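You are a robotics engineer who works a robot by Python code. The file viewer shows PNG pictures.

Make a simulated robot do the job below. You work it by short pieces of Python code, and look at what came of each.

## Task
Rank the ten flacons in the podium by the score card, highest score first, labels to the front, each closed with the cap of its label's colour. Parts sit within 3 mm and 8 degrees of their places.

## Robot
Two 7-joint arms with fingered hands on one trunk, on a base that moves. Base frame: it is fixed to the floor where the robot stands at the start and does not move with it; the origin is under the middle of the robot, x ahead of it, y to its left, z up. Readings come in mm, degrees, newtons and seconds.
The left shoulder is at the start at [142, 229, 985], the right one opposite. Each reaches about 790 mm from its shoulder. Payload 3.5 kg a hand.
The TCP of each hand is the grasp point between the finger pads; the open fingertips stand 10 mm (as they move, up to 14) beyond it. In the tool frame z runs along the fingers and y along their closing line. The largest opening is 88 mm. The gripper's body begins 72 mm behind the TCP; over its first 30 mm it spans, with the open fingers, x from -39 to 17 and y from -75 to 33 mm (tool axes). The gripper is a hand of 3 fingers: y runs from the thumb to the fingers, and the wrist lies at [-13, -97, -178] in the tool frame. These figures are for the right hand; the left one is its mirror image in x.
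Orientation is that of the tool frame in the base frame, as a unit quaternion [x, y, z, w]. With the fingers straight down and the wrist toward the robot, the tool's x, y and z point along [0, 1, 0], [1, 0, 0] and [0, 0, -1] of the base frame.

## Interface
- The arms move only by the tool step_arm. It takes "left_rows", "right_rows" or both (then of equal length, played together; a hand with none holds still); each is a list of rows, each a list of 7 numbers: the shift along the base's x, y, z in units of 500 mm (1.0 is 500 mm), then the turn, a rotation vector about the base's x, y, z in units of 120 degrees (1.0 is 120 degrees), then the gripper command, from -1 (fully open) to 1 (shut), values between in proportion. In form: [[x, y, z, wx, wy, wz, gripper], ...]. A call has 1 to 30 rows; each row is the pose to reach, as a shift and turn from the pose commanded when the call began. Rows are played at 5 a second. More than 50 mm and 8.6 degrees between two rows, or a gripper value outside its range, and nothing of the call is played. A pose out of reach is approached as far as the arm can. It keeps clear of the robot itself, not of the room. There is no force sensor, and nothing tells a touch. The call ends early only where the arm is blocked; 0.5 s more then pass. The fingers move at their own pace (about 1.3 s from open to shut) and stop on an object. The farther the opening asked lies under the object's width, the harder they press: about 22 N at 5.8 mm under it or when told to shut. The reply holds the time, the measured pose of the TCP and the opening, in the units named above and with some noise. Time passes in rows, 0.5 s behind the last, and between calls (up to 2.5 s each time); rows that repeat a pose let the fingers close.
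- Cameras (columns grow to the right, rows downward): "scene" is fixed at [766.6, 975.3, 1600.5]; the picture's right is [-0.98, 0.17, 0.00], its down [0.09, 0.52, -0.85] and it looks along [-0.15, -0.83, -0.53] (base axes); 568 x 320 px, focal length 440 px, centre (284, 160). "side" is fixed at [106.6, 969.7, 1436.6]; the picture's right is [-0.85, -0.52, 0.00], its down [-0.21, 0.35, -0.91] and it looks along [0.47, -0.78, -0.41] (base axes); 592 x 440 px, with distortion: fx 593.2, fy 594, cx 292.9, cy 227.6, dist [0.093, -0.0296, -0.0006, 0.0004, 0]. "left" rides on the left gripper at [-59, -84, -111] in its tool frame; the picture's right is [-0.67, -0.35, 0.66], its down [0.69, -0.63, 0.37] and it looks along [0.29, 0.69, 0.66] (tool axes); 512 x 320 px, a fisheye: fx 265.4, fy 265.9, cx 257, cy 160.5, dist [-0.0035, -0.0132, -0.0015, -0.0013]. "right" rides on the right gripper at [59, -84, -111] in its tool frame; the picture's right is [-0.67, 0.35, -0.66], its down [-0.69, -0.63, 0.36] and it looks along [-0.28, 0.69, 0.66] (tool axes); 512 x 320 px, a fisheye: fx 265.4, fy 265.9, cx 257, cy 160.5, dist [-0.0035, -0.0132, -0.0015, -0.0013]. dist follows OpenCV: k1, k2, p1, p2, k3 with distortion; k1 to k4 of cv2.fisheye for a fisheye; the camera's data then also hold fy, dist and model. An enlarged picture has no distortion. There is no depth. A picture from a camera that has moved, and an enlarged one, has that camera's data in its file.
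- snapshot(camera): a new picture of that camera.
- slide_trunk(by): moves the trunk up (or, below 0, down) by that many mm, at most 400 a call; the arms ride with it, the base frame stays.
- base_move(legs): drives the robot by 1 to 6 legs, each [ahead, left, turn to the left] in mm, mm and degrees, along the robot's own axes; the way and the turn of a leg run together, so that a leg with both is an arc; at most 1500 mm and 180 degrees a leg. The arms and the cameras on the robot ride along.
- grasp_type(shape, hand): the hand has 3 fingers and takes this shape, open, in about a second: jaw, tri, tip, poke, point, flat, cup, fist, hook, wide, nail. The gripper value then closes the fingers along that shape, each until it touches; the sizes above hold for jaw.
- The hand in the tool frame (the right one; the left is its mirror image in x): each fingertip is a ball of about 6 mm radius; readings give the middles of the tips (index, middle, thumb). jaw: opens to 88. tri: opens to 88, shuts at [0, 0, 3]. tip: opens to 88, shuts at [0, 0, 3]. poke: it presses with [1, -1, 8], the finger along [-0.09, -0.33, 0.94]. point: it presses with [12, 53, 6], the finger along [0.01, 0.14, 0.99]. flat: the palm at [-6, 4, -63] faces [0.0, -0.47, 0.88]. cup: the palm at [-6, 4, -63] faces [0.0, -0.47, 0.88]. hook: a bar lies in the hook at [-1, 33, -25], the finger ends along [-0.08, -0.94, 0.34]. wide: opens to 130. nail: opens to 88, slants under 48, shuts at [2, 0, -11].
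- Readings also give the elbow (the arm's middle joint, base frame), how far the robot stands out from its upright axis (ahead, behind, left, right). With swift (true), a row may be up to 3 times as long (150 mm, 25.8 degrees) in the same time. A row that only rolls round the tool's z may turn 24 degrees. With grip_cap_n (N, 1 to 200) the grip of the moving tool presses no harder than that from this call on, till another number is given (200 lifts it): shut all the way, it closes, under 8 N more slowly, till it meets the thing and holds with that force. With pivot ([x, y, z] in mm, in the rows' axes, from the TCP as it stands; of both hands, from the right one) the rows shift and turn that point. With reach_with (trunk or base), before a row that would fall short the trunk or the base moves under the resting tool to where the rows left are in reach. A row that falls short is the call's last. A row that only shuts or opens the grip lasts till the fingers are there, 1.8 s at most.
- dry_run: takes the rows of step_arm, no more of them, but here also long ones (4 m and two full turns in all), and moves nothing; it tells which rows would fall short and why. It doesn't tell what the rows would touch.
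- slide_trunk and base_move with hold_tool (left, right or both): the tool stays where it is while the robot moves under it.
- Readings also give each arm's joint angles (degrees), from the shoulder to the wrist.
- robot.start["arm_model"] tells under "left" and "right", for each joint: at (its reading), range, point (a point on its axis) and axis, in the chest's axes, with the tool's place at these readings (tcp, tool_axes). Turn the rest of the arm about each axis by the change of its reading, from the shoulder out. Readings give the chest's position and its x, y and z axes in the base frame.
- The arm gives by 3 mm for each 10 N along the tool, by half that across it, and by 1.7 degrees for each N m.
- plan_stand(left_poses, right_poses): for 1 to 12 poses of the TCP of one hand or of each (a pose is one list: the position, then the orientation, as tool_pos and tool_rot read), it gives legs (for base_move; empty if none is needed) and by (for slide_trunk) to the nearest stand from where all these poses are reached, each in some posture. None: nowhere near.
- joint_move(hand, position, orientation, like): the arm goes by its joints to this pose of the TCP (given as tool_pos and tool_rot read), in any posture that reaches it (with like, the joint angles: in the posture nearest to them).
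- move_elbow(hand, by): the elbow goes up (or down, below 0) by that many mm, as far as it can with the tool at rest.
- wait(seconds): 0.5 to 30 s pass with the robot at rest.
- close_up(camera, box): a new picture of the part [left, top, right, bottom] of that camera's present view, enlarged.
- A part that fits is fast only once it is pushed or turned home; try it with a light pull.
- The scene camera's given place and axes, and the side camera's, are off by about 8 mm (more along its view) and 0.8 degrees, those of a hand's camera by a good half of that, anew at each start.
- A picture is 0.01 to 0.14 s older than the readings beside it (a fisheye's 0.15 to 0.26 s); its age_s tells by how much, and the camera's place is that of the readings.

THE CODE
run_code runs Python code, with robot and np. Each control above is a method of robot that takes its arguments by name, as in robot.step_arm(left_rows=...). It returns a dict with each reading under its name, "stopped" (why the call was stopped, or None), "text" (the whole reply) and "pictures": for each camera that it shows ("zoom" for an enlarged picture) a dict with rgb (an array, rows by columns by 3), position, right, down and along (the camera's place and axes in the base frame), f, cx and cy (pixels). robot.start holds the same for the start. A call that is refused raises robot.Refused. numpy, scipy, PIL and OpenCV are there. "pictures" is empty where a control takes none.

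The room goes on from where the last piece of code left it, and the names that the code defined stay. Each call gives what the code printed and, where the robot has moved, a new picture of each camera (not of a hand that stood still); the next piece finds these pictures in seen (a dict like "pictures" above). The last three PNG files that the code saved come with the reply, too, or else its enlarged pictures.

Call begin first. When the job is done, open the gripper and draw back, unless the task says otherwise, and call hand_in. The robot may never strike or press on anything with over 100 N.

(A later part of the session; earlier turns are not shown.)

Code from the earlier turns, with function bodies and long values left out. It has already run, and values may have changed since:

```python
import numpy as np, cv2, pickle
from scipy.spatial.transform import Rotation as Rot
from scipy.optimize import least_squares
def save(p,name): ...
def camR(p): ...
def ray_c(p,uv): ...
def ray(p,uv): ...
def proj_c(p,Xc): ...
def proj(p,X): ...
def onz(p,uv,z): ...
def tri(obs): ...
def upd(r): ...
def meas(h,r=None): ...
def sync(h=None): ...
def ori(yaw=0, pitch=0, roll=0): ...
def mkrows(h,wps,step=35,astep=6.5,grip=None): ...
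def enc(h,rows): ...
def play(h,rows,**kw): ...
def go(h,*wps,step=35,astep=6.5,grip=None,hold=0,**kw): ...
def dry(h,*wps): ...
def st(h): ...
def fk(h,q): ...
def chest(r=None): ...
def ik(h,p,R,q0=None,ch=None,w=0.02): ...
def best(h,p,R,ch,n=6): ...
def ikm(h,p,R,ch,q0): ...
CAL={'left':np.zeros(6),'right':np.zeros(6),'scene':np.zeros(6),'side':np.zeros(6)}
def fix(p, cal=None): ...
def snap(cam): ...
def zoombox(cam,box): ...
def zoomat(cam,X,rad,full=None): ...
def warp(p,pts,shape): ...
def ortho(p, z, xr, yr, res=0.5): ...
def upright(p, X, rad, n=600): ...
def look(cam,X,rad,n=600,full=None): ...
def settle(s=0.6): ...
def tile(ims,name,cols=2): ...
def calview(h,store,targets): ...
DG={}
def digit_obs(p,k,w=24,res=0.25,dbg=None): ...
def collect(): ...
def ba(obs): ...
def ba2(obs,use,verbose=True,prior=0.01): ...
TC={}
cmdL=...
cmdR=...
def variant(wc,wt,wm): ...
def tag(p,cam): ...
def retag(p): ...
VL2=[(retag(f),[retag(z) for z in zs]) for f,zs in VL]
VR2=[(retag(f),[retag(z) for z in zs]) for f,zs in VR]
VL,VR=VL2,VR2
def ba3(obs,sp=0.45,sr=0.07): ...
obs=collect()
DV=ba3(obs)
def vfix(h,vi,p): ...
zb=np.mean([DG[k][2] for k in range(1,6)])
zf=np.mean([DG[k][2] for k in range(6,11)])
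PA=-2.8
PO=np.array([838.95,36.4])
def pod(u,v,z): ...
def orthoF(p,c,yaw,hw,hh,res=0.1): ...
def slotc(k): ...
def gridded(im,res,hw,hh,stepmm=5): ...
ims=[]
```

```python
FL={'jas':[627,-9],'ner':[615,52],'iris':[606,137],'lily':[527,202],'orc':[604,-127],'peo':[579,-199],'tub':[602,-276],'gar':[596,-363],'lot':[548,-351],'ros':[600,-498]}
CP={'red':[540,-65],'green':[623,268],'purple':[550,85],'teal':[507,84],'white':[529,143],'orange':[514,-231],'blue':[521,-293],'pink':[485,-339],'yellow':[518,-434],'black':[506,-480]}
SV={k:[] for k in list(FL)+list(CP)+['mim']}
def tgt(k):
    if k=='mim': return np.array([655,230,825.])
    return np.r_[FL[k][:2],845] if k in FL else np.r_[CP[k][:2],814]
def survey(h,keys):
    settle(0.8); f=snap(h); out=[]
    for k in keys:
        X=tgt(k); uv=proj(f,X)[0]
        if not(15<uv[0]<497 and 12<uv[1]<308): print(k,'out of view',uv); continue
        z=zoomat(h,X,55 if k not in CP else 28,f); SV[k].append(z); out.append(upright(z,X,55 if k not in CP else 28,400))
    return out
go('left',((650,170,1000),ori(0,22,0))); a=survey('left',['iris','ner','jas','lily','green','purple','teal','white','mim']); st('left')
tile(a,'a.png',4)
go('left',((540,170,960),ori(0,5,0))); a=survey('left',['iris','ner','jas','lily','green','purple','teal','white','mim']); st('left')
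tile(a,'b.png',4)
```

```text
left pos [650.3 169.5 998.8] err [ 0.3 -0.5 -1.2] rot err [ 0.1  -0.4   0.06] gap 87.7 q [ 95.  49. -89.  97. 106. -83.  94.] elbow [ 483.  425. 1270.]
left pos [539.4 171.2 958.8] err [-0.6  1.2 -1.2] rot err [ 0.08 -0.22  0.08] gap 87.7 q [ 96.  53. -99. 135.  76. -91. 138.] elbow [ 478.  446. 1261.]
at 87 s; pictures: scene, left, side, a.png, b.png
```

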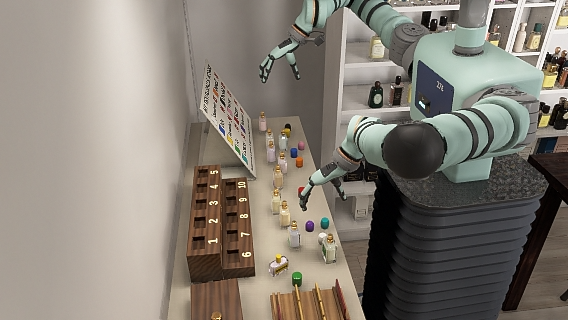

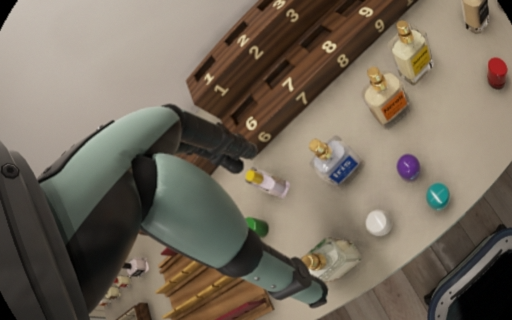

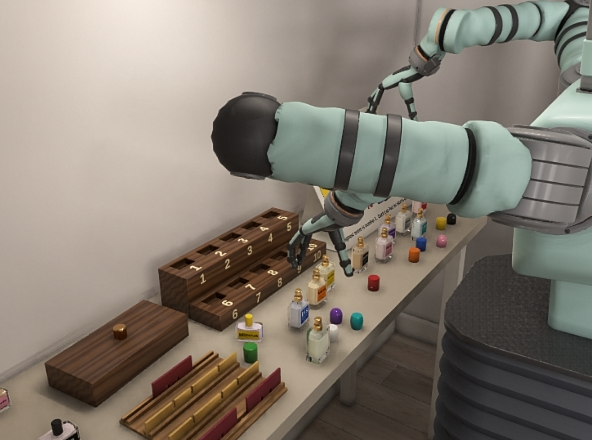

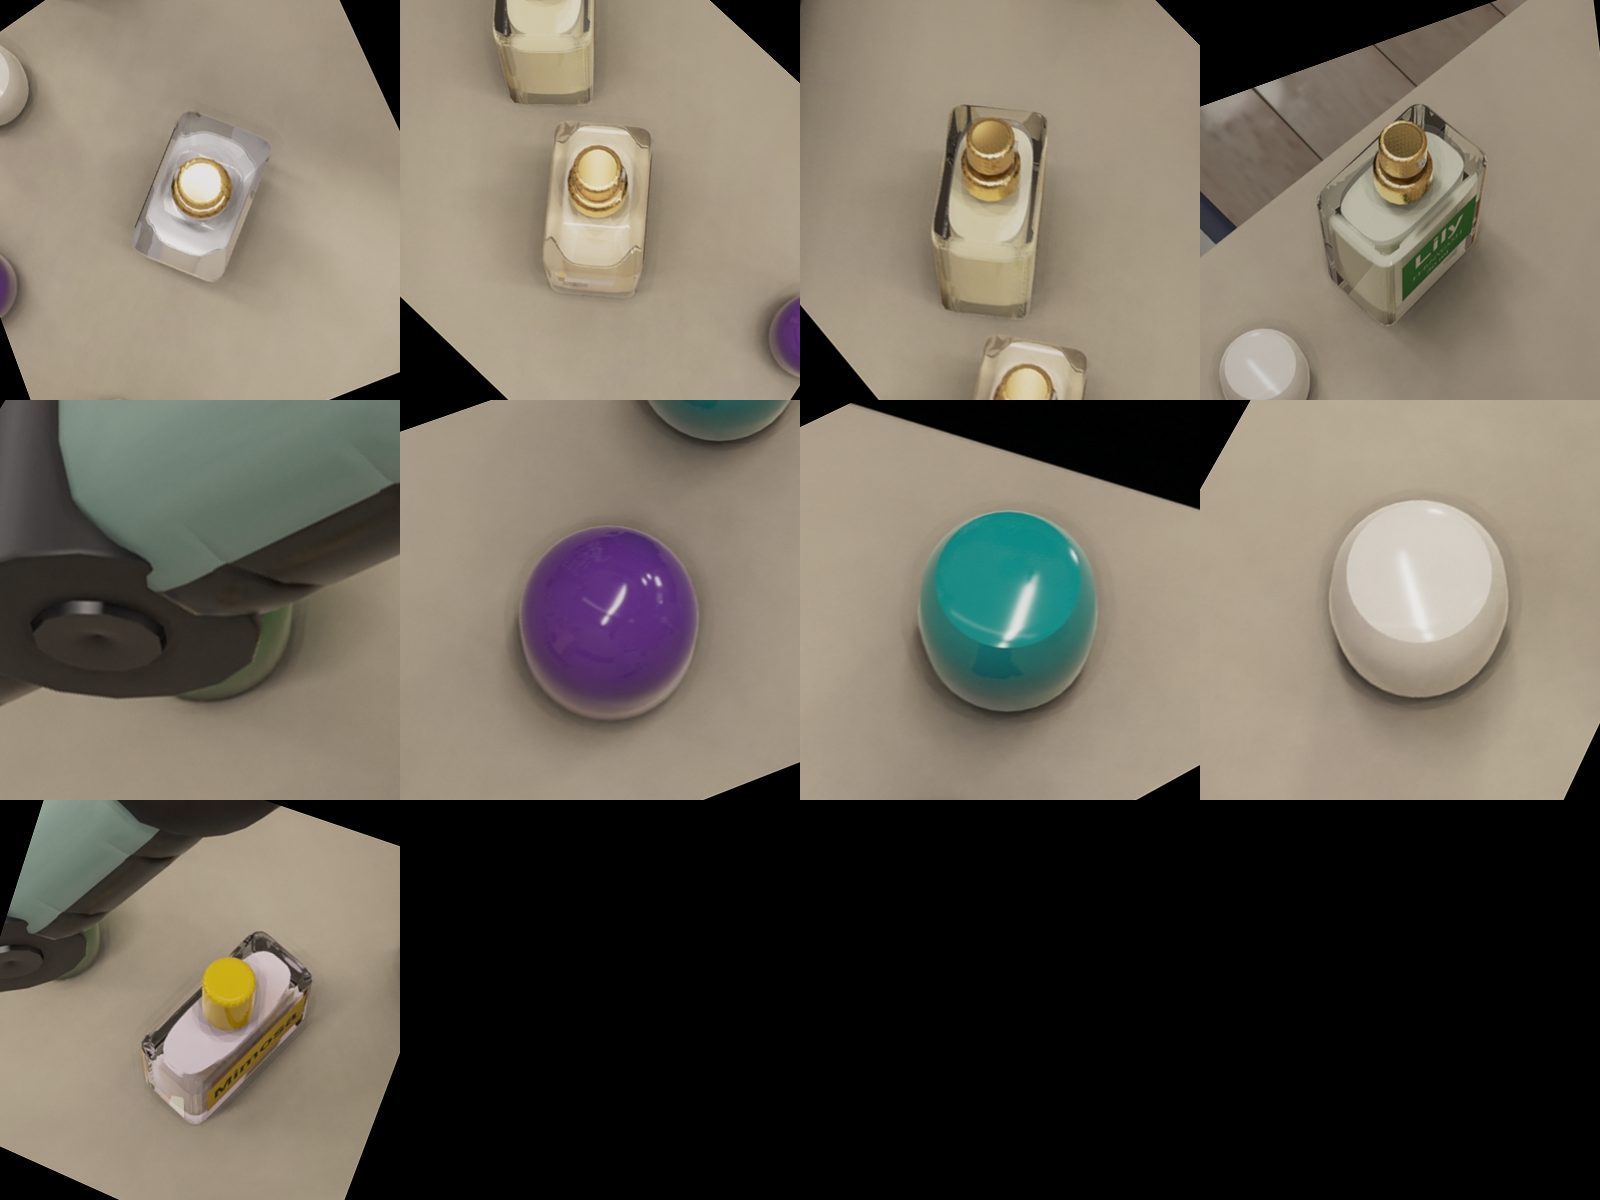

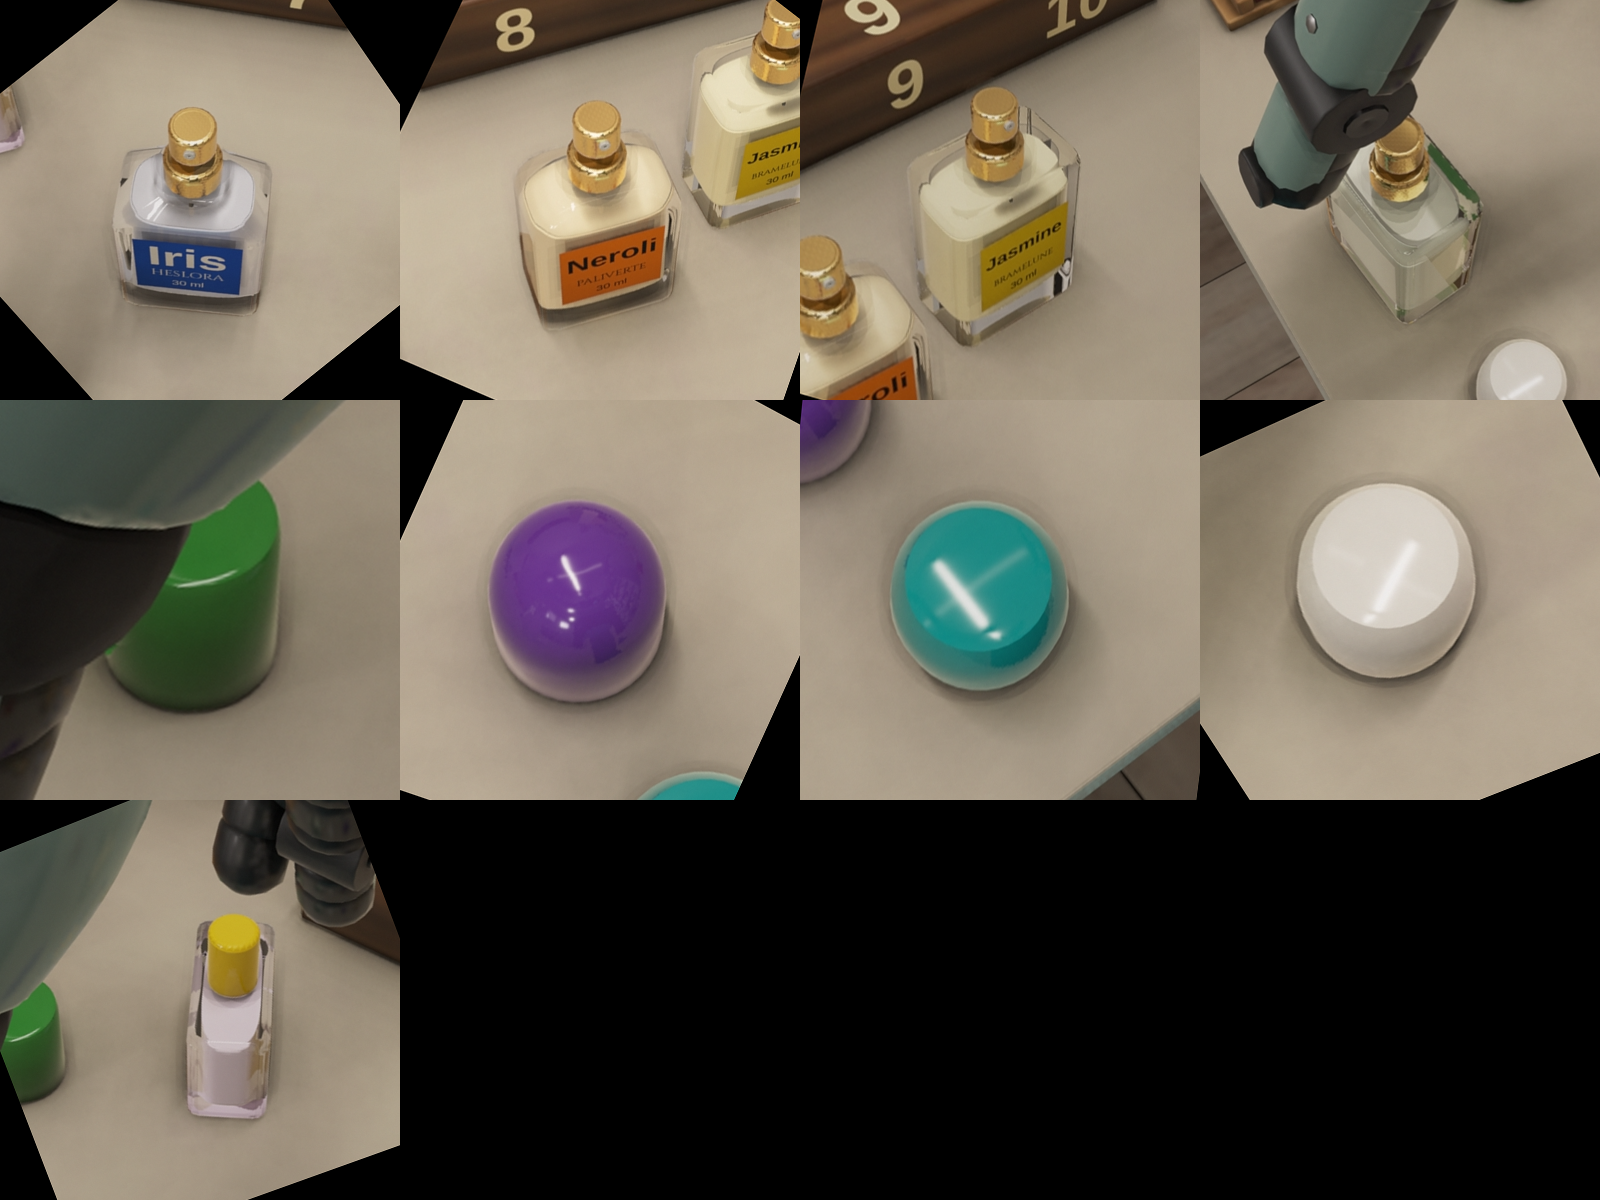

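```python
X0={k:tgt(k) for k in SV}
go('left',((560,250,1080),ori()),((600,350,1130),ori()))
for p,o,n in [((620,-260,1010),ori(0,22,0),'a'),((520,-290,980),ori(0,5,0),'b')]:
    print(dry('right',(p,o))[:200]); go('right',(p,o)); a=survey('right',['orc','peo','tub','gar','lot','red','orange','blue','pink']); st('right')
    tile(a,n+'.png',5)
```

```text
every row is in reach
right fingertips at the last pose, as now bent (base frame): [[665.0, -255.0, 989.0], [666.0, -269.0, 988.0], [574.0, -260.0, 1027.0]]
pink out of view [158.33 320.43]
right pos [ 622.8 -261.9 1012.1] err [ 2.8 -1.9  2.1] rot err [-0.24 -0.06  0.05] gap 87.6 q [ 80.  85. -78. 106. 110. -80.  64.] elbow [ 356. -428. 1265.]
every row is in reach
right fingertips at the last pose, as now bent (base frame): [[569.0, -285.0, 973.0], [570.0, -299.0, 972.0], [471.0, -290.0, 983.0]]
right pos [ 521.1 -290.6  977.5] err [ 1.1 -0.6 -2.5] rot err [ 0.08 -0.06 -0.08] gap 87.6 q [ 63. 110. -79. 137.  70. -50.  76.] elbow [ 230. -454. 1295.]
at 94 s; pictures: scene, right, left, side, a.png, b.png
```

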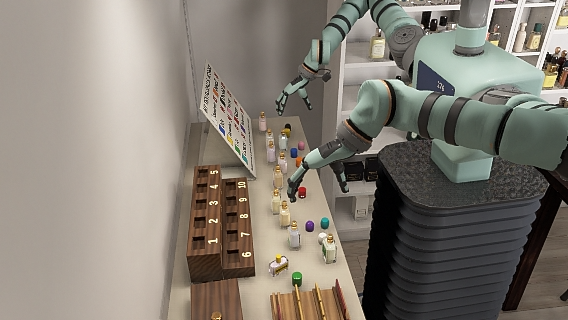

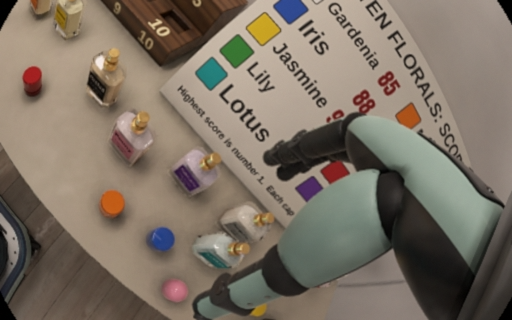

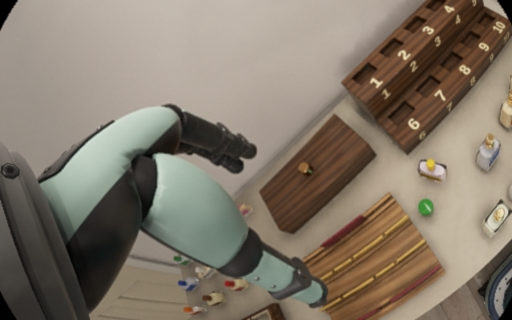

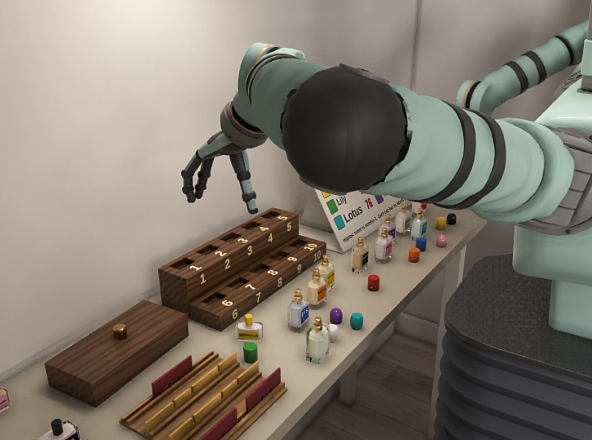

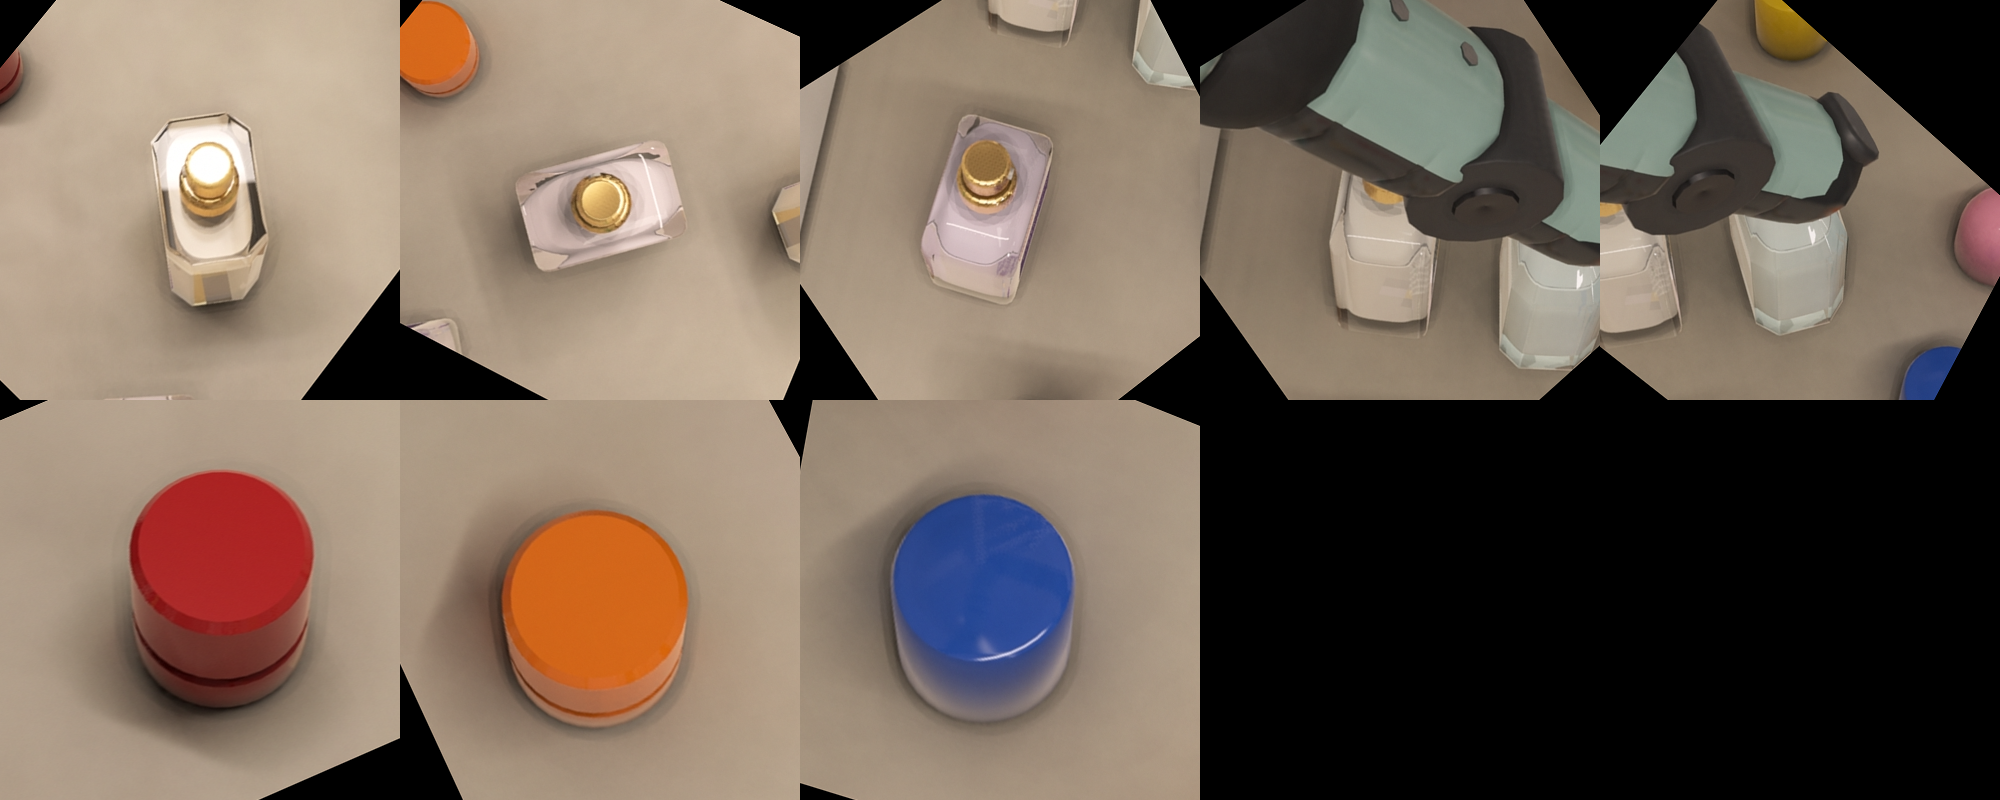

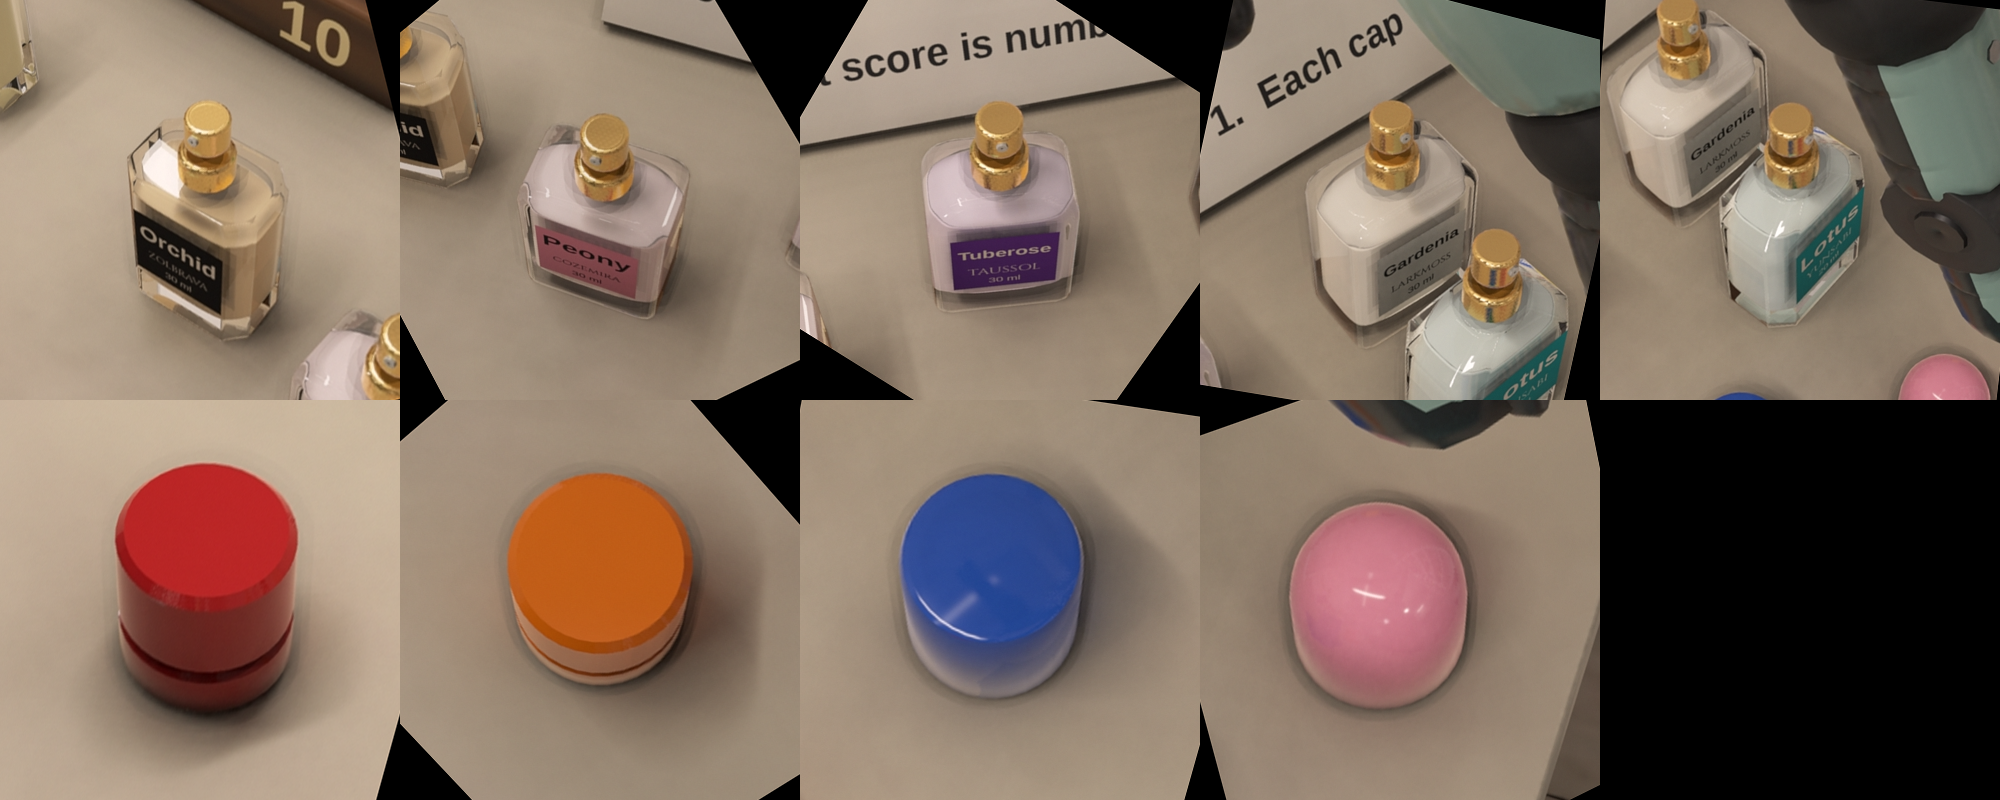

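```python
def U(k,i): return upright(SV[k][i],X0[k],55 if k not in CP else 28,400)
px={'iris':[(201,182),(192,124)],'ner':[(199,166),(197,116)],'jas':[(190,139),(195,101)],'lily':[(202,141),None],
'orc':[(210,162),(208,114)],'peo':[(200,199),(204,131)],'tub':[(186,160),(199,117)],
'teal':[(208,180),(178,180)],'white':[(219,172),(185,159)],'red':[(222,148),(206,130)],'orange':[(195,198),(200,160)],'blue':[(183,178),(192,158)]}
TOP={}
for k,v in px.items():
    if None in v: continue
    X,e=tri([(U(k,i),uv) for i,uv in enumerate(v)]); TOP[k]=X; print(k,X,e)
def pnp_digits(ps,cam,extra=[],prior=(8,8,12,.8,.8,.8)):
    for it in range(3):
        ob=[]
        for p in ps:
            q=fix(p)
            for k in DG:
                o=digit_obs(q,k)
                if o and abs(o[1]/AREA[k]-1)<0.2: ob.append((p,DG[k],o[0]))
        ob+=extra
        def f(c): return np.r_[np.concatenate([(proj(fix(p,c),X)[0]-uv)/p['f']*np.linalg.norm(X-p['pos0'])/0.3 for p,X,uv in ob]),c/np.array(prior)]
        s=least_squares(f,CAL[cam],loss='soft_l1'); CAL[cam]=s.x
    print(cam,len(ob),CAL[cam],np.abs(s.fun[:-6]).mean()*0.3)
AREA={k:np.median([o[3] for o in obs if o[1]==k and 'model' not in o[0]]) for k in DG}
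zs1=zoombox('side',[150,200,340,335]); zc1=zoombox('scene',[170,160,290,285])
zs2=zoombox('side',[280,230,400,370]); zc2=zoombox('scene',[255,165,345,275]); zc3=zoombox('scene',[245,105,325,195])
tile([zs1,zc1,zs2,zc2,zc3],'a.png',2)
print([z['rgb'].shape for z in (zs1,zc1,zs2,zc2,zc3)])
```

```text
iris [605.7  138.58 880.73] [0.34 0.34]
ner [615.29  52.13 881.23] [0.55 0.55]
jas [629.57  -9.59 880.3 ] [0.17 0.17]
orc [ 606.64 -127.11  878.66] [0.42 0.42]
peo [ 580.45 -199.57  879.11] [0.05 0.05]
tub [ 605.6  -277.08  878.39] [0.31 0.31]
teal [508.87  85.93 828.11] [0.3 0.3]
white [530.01 145.5  828.26] [0.15 0.15]
red [542.13 -62.19 826.2 ] [0.26 0.26]
orange [ 516.93 -230.81  826.06] [0.09 0.09]
blue [ 523.38 -293.73  825.54] [0. 0.]
[(444, 592, 3), (320, 568, 3), (444, 592, 3), (320, 568, 3), (320, 568, 3)]
at 94 s; pictures: a.png
```

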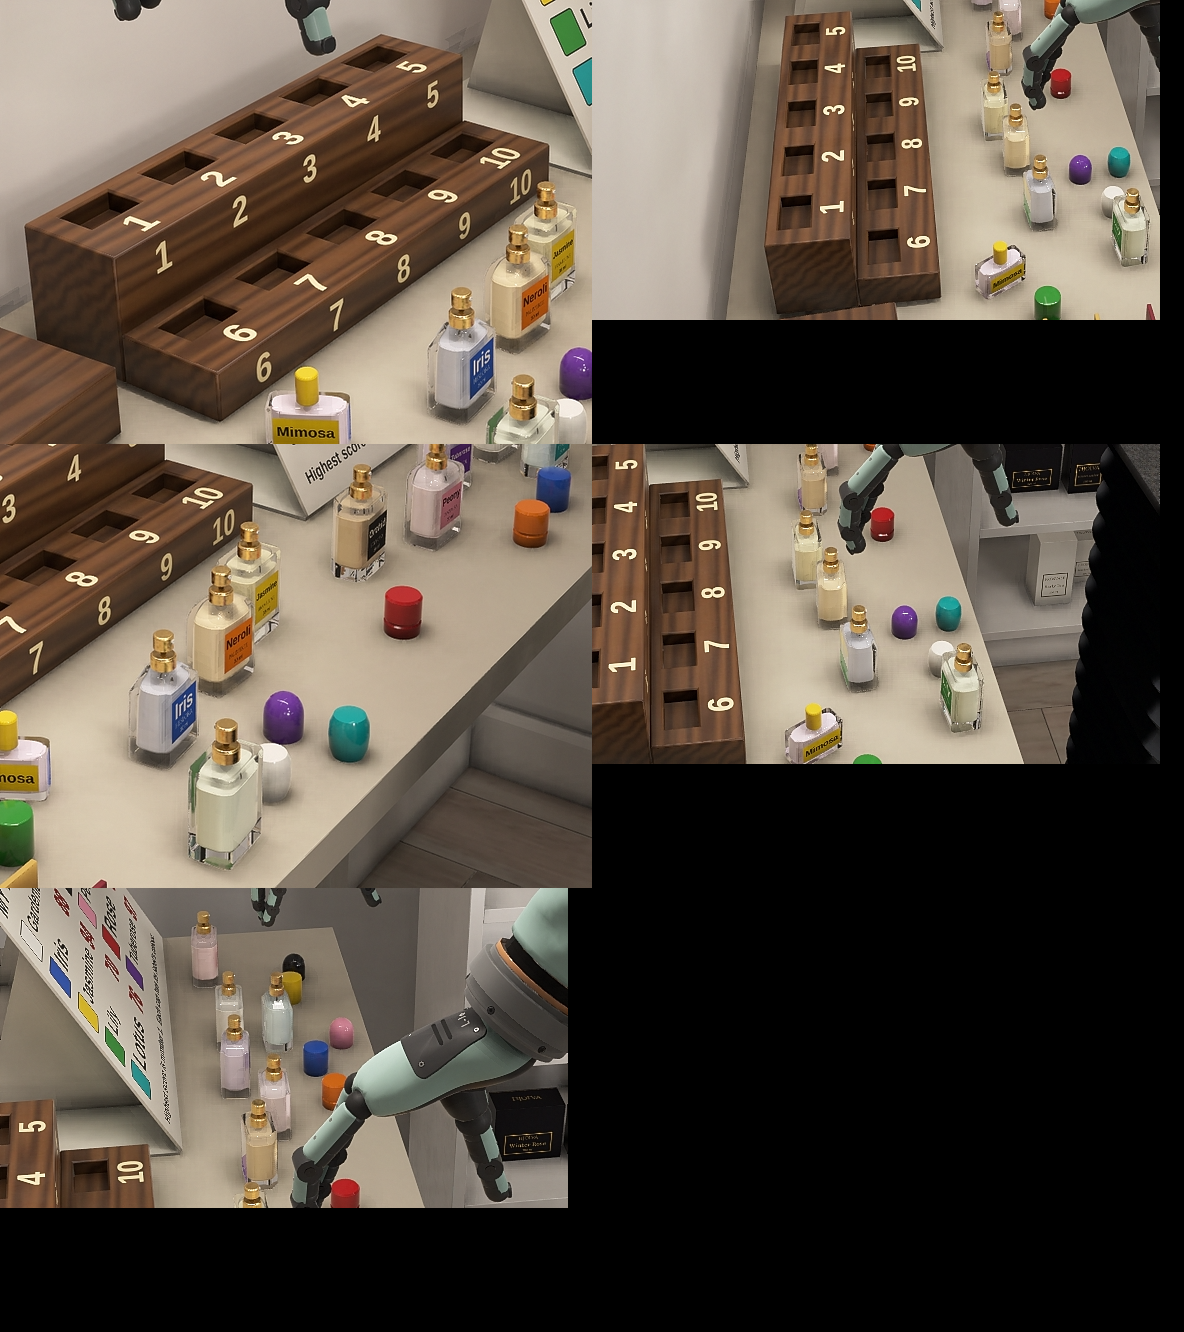

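```python
def pnp(ob,cam,prior=(8,8,12,.8,.8,.8)):
    def f(c): return np.r_[np.concatenate([(proj(fix(p,c),X)[0]-uv)/p['f']*np.linalg.norm(X-p['pos0'])/0.5 for p,X,uv in ob]),c/np.array(prior)]
    s=least_squares(f,CAL[cam],loss='soft_l1'); CAL[cam]=s.x; print(cam,s.x,(s.fun[:-6]*0.5).reshape(-1,2).T)
pnp([(zs1,DG[k],uv) for k,uv in {1:(141,223),2:(218,177),3:(288,137),4:(354,101),5:(411,67),6:(240,332),8:(381,235),10:(501,158)}.items()],'side')
pnp([(zc1,DG[k],(uv[0]-592,uv[1])) for k,uv in {1:(832,207),2:(833,156),3:(834,110),4:(835,68),5:(835,31),6:(918,242),8:(912,143),10:(906,64)}.items()],'scene')
T=lambda k: np.r_[TOP[k][:2],879.8 if k in FL else 827]
exs=[(zs2,T(k),(uv[0],uv[1]-444)) for k,uv in {'iris':(163,634),'ner':(221,568),'jas':(249,525),'orc':(361,467),'red':(403,594),'teal':(349,712),'orange':(532,507),'blue':(553,474)}.items()]
exc=[(zc2,T(k),(uv[0]-592,uv[1]-444)) for k,uv in {'iris':(857,608),'ner':(831,550),'jas':(807,513),'red':(882,514),'teal':(948,602)}.items()]+[(zc3,T(k),(uv[0],uv[1]-888)) for k,uv in {'orc':(258,1103),'peo':(274,1057),'tub':(235,1017),'blue':(316,1046)}.items()]
pnp_digits([zs1,zs2],'side',exs); pnp_digits([zc1,zc2],'scene',exc)
for p,X,uv in exs+exc: print(((proj(fix(p),X)[0]-uv)/p['f']*np.linalg.norm(X-p['pos0'])).round(1),end='')
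def ruler(u,X,zs,side=22):
    im=np.ascontiguousarray(u['rgb'].copy())
    for z in zs:
        a=proj(u,np.r_[X[:2],z]+u['right']*side)[0]; b=proj(u,np.r_[X[:2],z]+u['right']*(side+(6 if z%10==0 else 3)))[0]
        cv2.line(im,tuple(a.round().astype(int)),tuple(b.round().astype(int)),(255,0,0),1)
        if z%10==0: cv2.putText(im,str(z),(int(b[0])+2,int(b[1])+4),0,0.4,(255,0,0),1)
    return im
ims=[]
for k in ['iris','orc']:
    X=np.r_[TOP[k][:2],840]; u=look('side',X,52,700); ims.append(ruler(u,X,range(795,890,5),26))
for k in ['red','teal']:
    X=np.r_[TOP[k][:2],814]; u=look('side',X,30,700); ims.append(ruler(u,X,range(795,835,5),14))
tile(ims,'a.png',2)
```

```text
side [ 0.53  1.    7.09  0.   -0.33  0.23] [[ 0.03 -0.15  0.39 -0.35  0.29 -0.01  0.12 -0.32]
 [-0.8   0.43  0.03 -0.24  0.24  0.01  1.24 -0.66]]
scene [ -1.85  -4.15 -15.58  -0.16  -0.49   0.24] [[ 0.26 -0.13 -0.46 -0.18  0.21  0.36 -0.61  0.37]
 [ 0.05 -0.31 -0.73  0.09  0.41  0.07  0.96 -0.38]]
side 21 [ 4.76 -3.62  6.98 -0.2  -0.51  0.23] 0.21985833761426066
scene 29 [  0.49 -10.72 -18.45  -0.49  -0.57   0.33] 0.24809481824626425
[-0.  -0.8][0.4 0.3][ 0.2 -0.2][-0.7 -0.3][-0.4  1.1][0.1 1.2][-0.1  0.1][ 1.1 -0.5][1.1 0.2][-0.1 -0.3][-1.2 -0.3][0.3 1. ][0.3 1. ][-0.8 -0.3][-0.6 -0.7][-1.5 -0.7][-0.1  0.8]
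at 94 s; pictures: a.png
```

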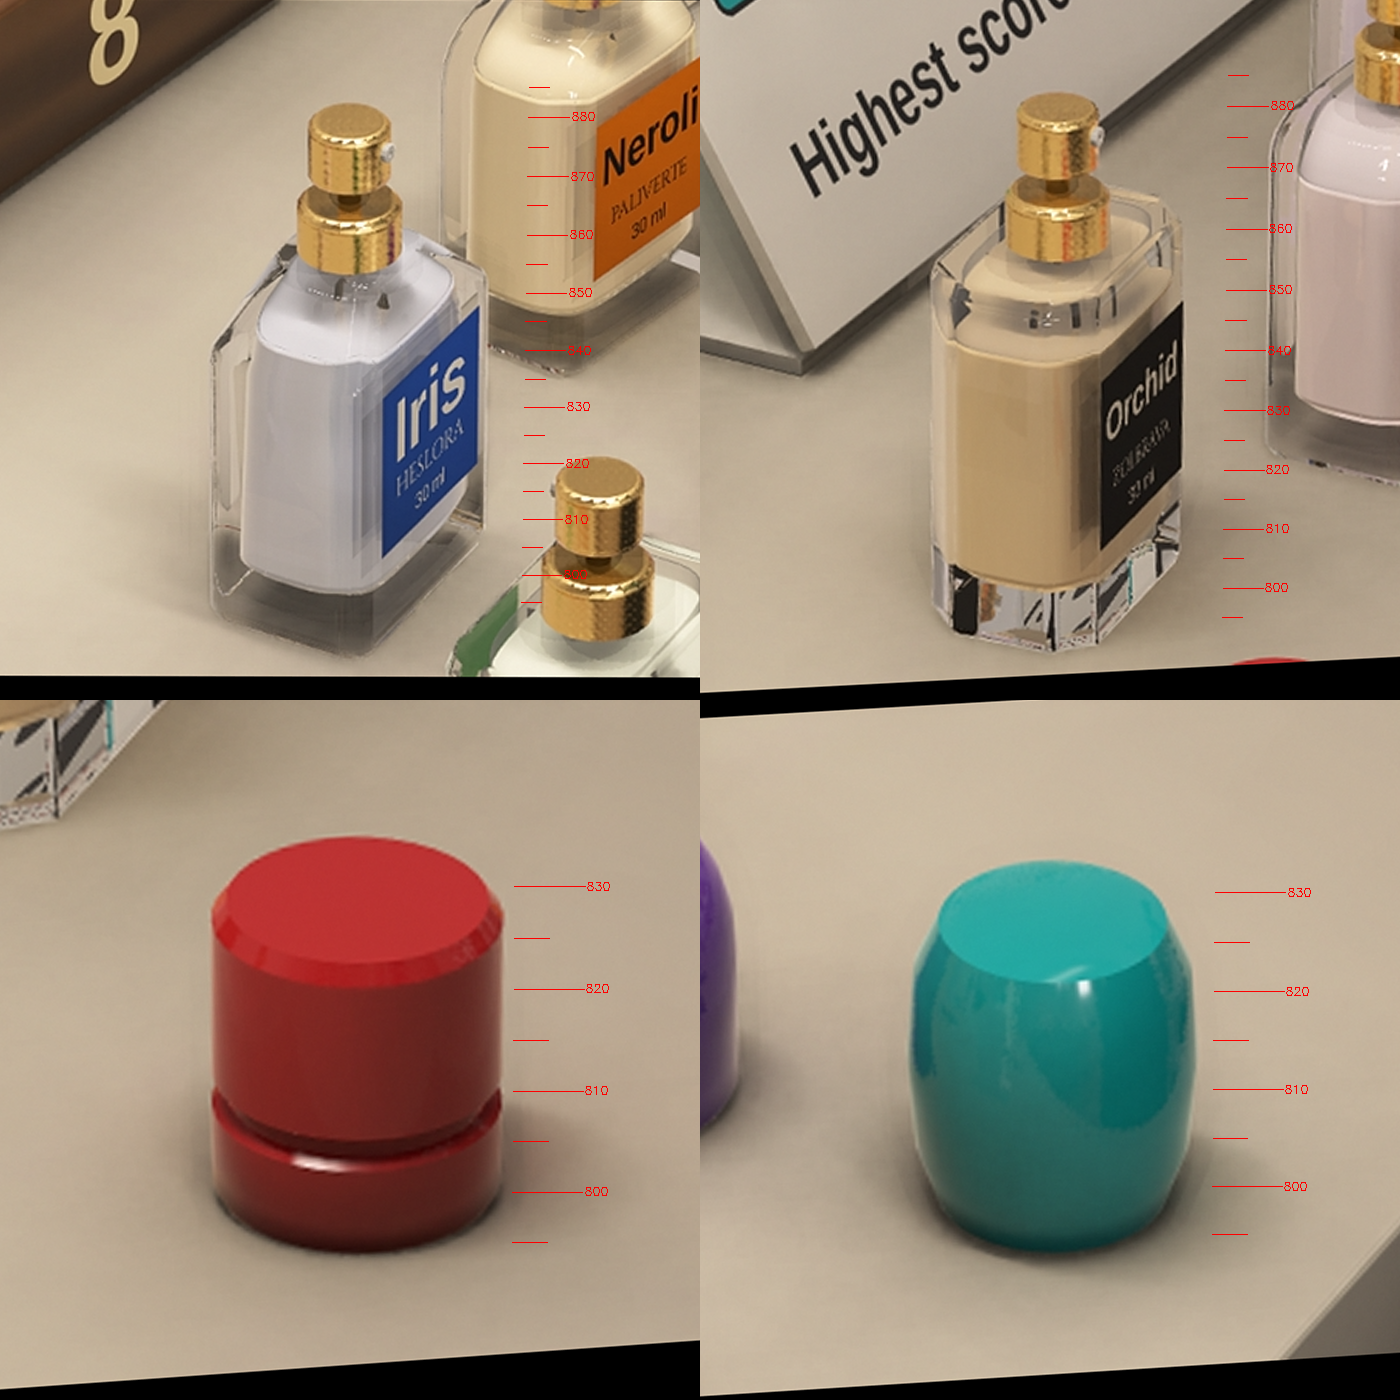

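```python
for p,o,n in [((600,-440,1000),ori(0,15,0),'a'),((510,-480,980),ori(0,5,0),'b')]:
    t=dry('right',(p,o)); print(t[:200])
    if 'every row' in t:
        go('right',(p,o)); a=survey('right',['gar','lot','ros','pink','yellow','black']); st('right'); tile(a,n+'.png',3)
ims=[]
for k in ['iris','ner','jas','orc','peo','tub']:
    im=orthoF(SV[k][0],np.r_[TOP[k][:2],849],0,30,30,0.12); ims.append(gridded(im,0.12,30,30))
tile(ims,'c.png',3)
```

```text
every row is in reach
right fingertips at the last pose, as now bent (base frame): [[647.0, -435.0, 985.0], [648.0, -449.0, 984.0], [552.0, -440.0, 1011.0]]
right pos [ 601.3 -441.6  999.4] err [ 1.3 -1.6 -0.6] rot err [0.   0.11 0.  ] gap 87.6 q [ 66. 101. -76.  93. 117. -60.  24.] elbow [ 276. -455. 1274.]
every row is in reach
right fingertips at the last pose, as now bent (base frame): [[559.0, -475.0, 973.0], [560.0, -489.0, 972.0], [461.0, -480.0, 983.0]]
right pos [ 510.1 -481.1  980.2] err [ 0.1 -1.1  0.2] rot err [-0.15  0.03  0.17] gap 87.6 q [ 62. 120. -90. 108. 119. -29.  -0.] elbow [ 187. -447. 1320.]
at 99 s; pictures: scene, right, side, a.png, b.png, c.png
```

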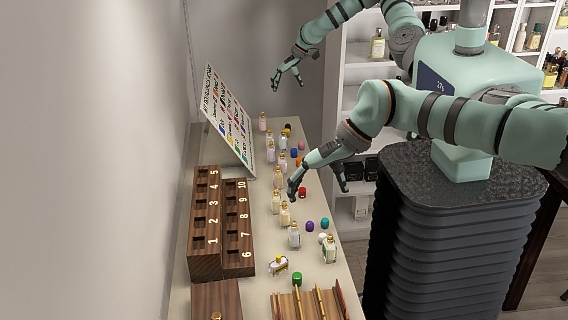

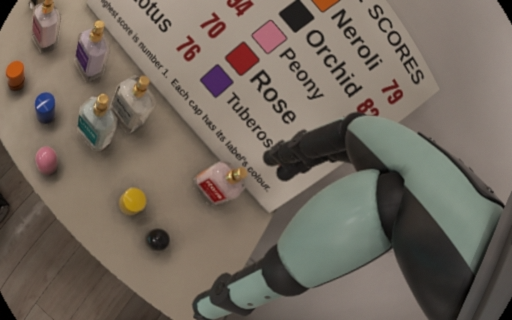

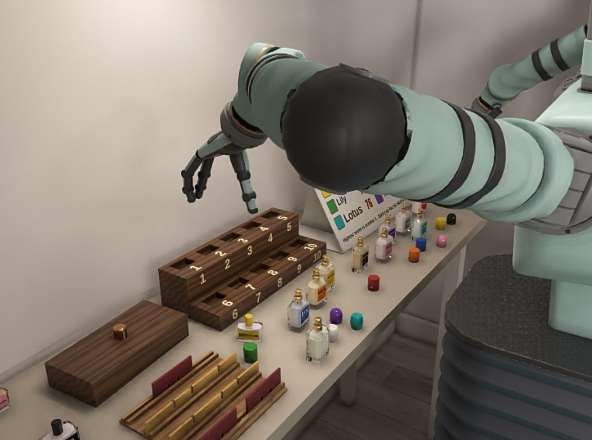

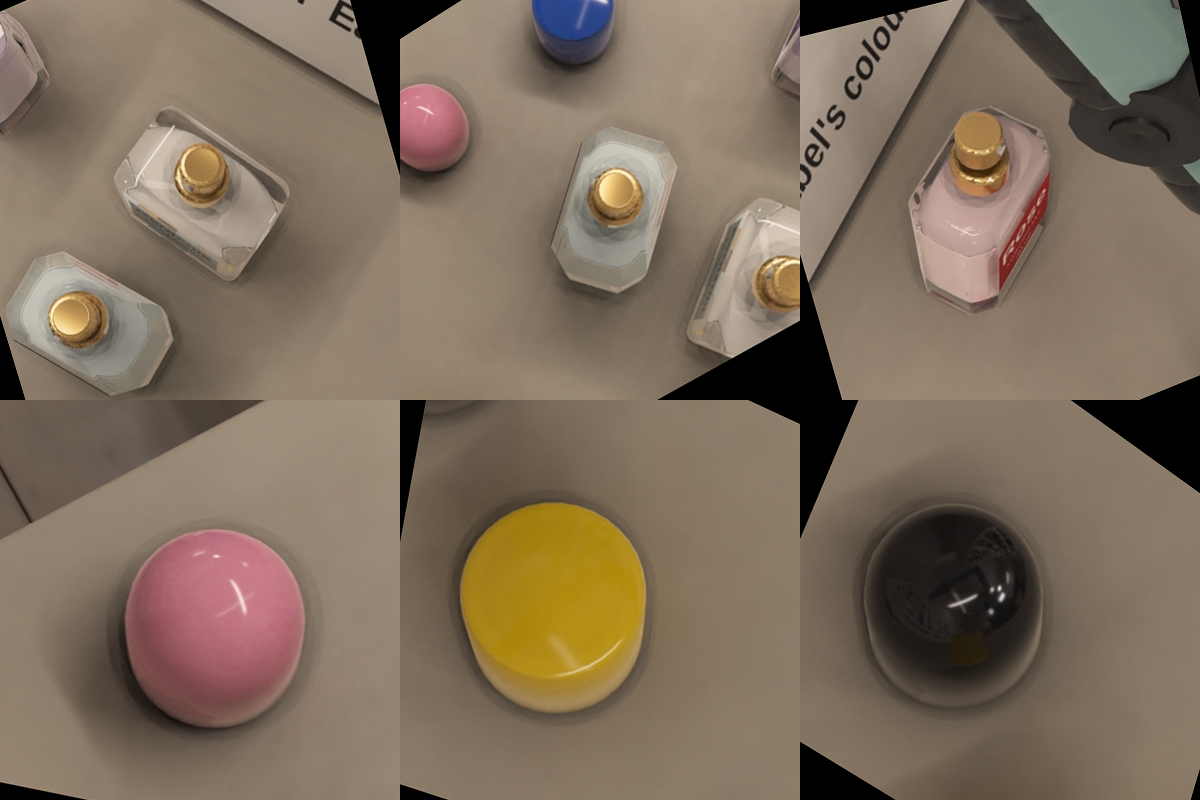

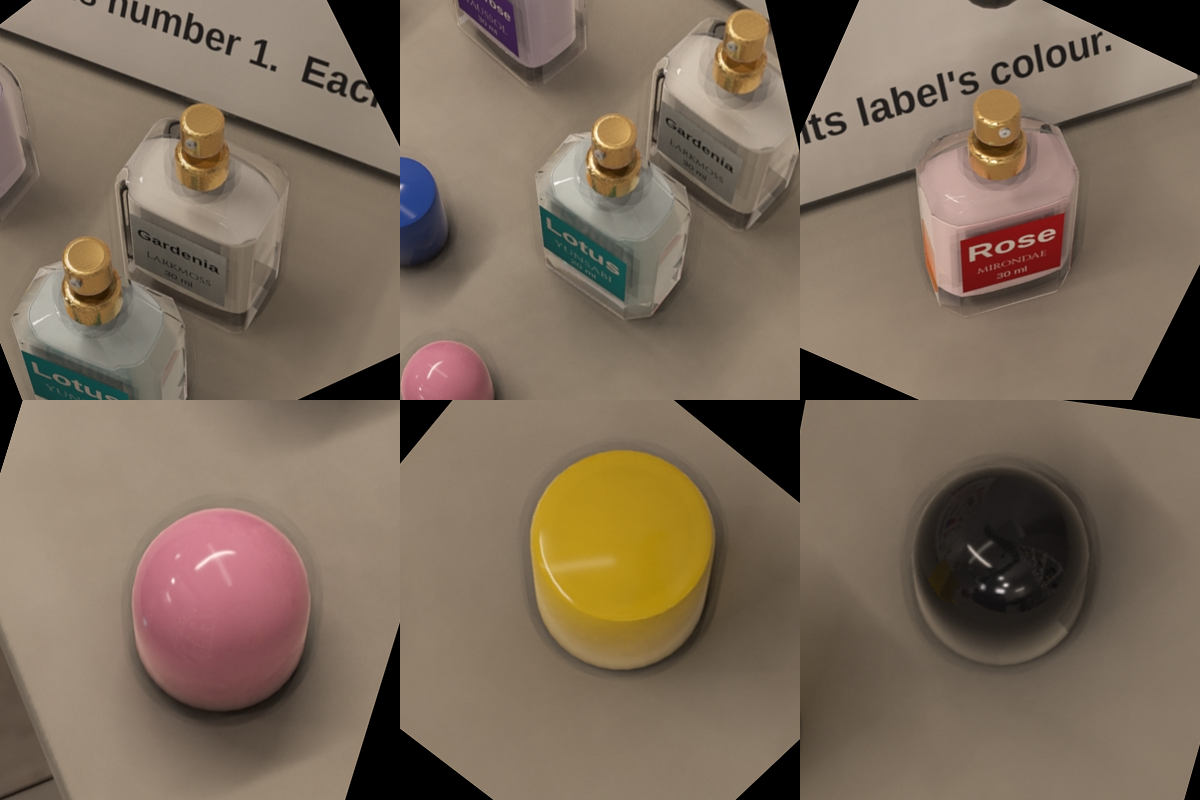

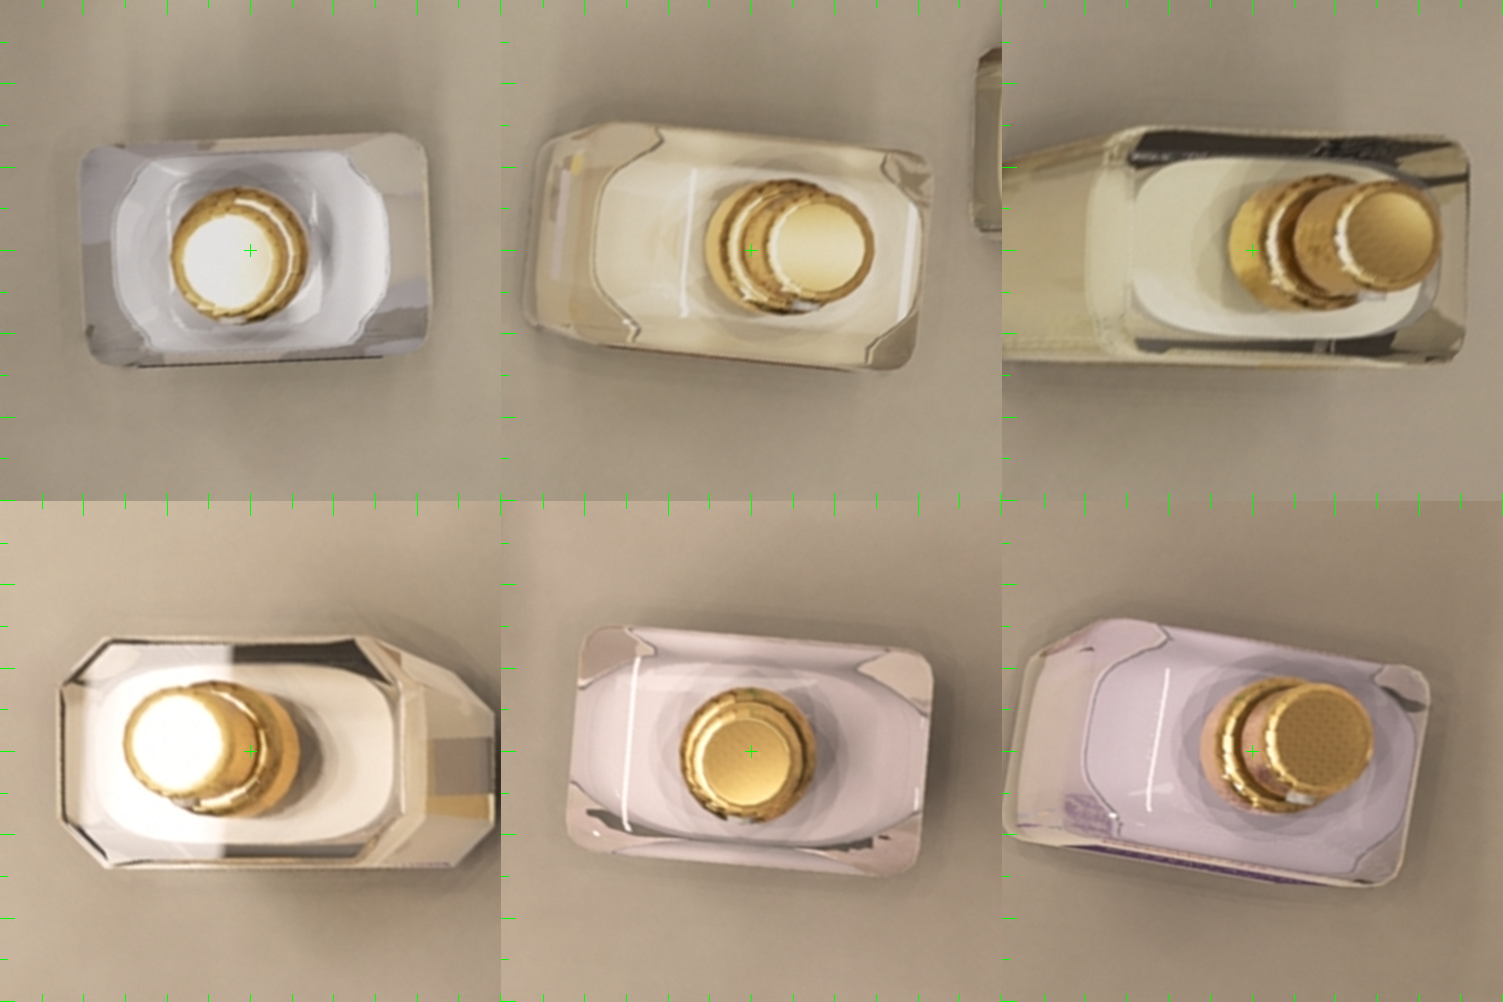

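```python
ZT=879.7
top={'iris':(0,(201,182)),'ner':(0,(199,166)),'jas':(0,(190,139)),'lily':(0,(202,141)),'orc':(0,(210,162)),'peo':(0,(200,199)),'tub':(0,(186,160)),'gar':(2,(202,164)),'lot':(2,(218,188)),'ros':(0,(178,133))}
for k,(i,uv) in top.items():
    X=onz(U(k,i),uv,ZT); print(k,X); FL[k]=[X[0],X[1],0]
for k,i,uv in [('iris',1,(192,124)),('ner',1,(197,116)),('jas',1,(195,101)),('orc',1,(208,114)),('peo',1,(204,131)),('tub',1,(199,117)),('gar',1,(191,115)),('gar',3,(202,119)),('lot',1,(191,119)),('lot',3,(214,132)),('ros',1,(197,104))]:
    print(k,i,onz(U(k,i),uv,ZT)[:2]-FL[k][:2])
for k,y in {'iris':2,'ner':-5.3,'jas':-2,'orc':0,'peo':-4.4,'tub':-9.9}.items(): FL[k][2]=y
ims=[]
for k,i in [('gar',2),('lot',2),('ros',0),('lily',0)]:
    im=orthoF(SV[k][i],np.r_[FL[k][:2],849],0,30,30,0.12); ims.append(gridded(im,0.12,30,30))
tile(ims,'a.png',4)
def Rz(a): return Rot.from_euler('z',a,degrees=True)
def face(p,c,R,res=0.12,hw=28,z0=-4,z1=64,u=-13.8):
    vs=np.arange(hw,-hw-1e-6,-res); zs=np.arange(z1,z0-1e-6,-res); Z,V=np.meshgrid(zs,vs,indexing='ij')
    pts=R.apply(np.c_[np.full(Z.size,u),V.ravel(),Z.ravel()])+c; return warp(p,pts,Z.shape)
tile([face(SV[k][1],np.r_[FL[k][:2],800],Rz(FL[k][2])) for k in ['iris','ner','jas','orc','peo','tub']],'b.png',3)
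# wall: where it meets the table / shadow line
f=vfix('left',3,VL[3][0]); f2=vfix('right',8,VR[8][0])
tile([gridded(ortho(f,800,(800,1000),(150,450),0.5),0.5,150,100,10), gridded(ortho(fix(zc1),800,(800,1000),(150,450),0.5),0.5,150,100,10)],'c.png',2)
```

```text
iris [605.67 138.34 879.7 ]
ner [615.23  51.17 879.7 ]
jas [629.58 -10.08 879.7 ]
lily [526.87 202.82 879.7 ]
orc [ 606.47 -127.    879.7 ]
peo [ 580.47 -199.53  879.7 ]
tub [ 605.57 -277.03  879.7 ]
gar [ 599.06 -361.92  879.7 ]
lot [ 552.54 -351.22  879.7 ]
ros [ 606.03 -498.59  879.7 ]
iris 1 [0.77 0.71]
ner 1 [1.16 1.03]
jas 1 [0.46 0.29]
orc 1 [-0.54 -1.08]
peo 1 [-0.36 -0.18]
tub 1 [-1.    0.53]
gar 1 [-1.62  0.67]
gar 3 [-1.85 -1.13]
lot 1 [-1.41 -0.18]
lot 3 [-1.89 -2.1 ]
ros 1 [-1.05 -0.95]
at 99 s; pictures: b.png, c.png
```

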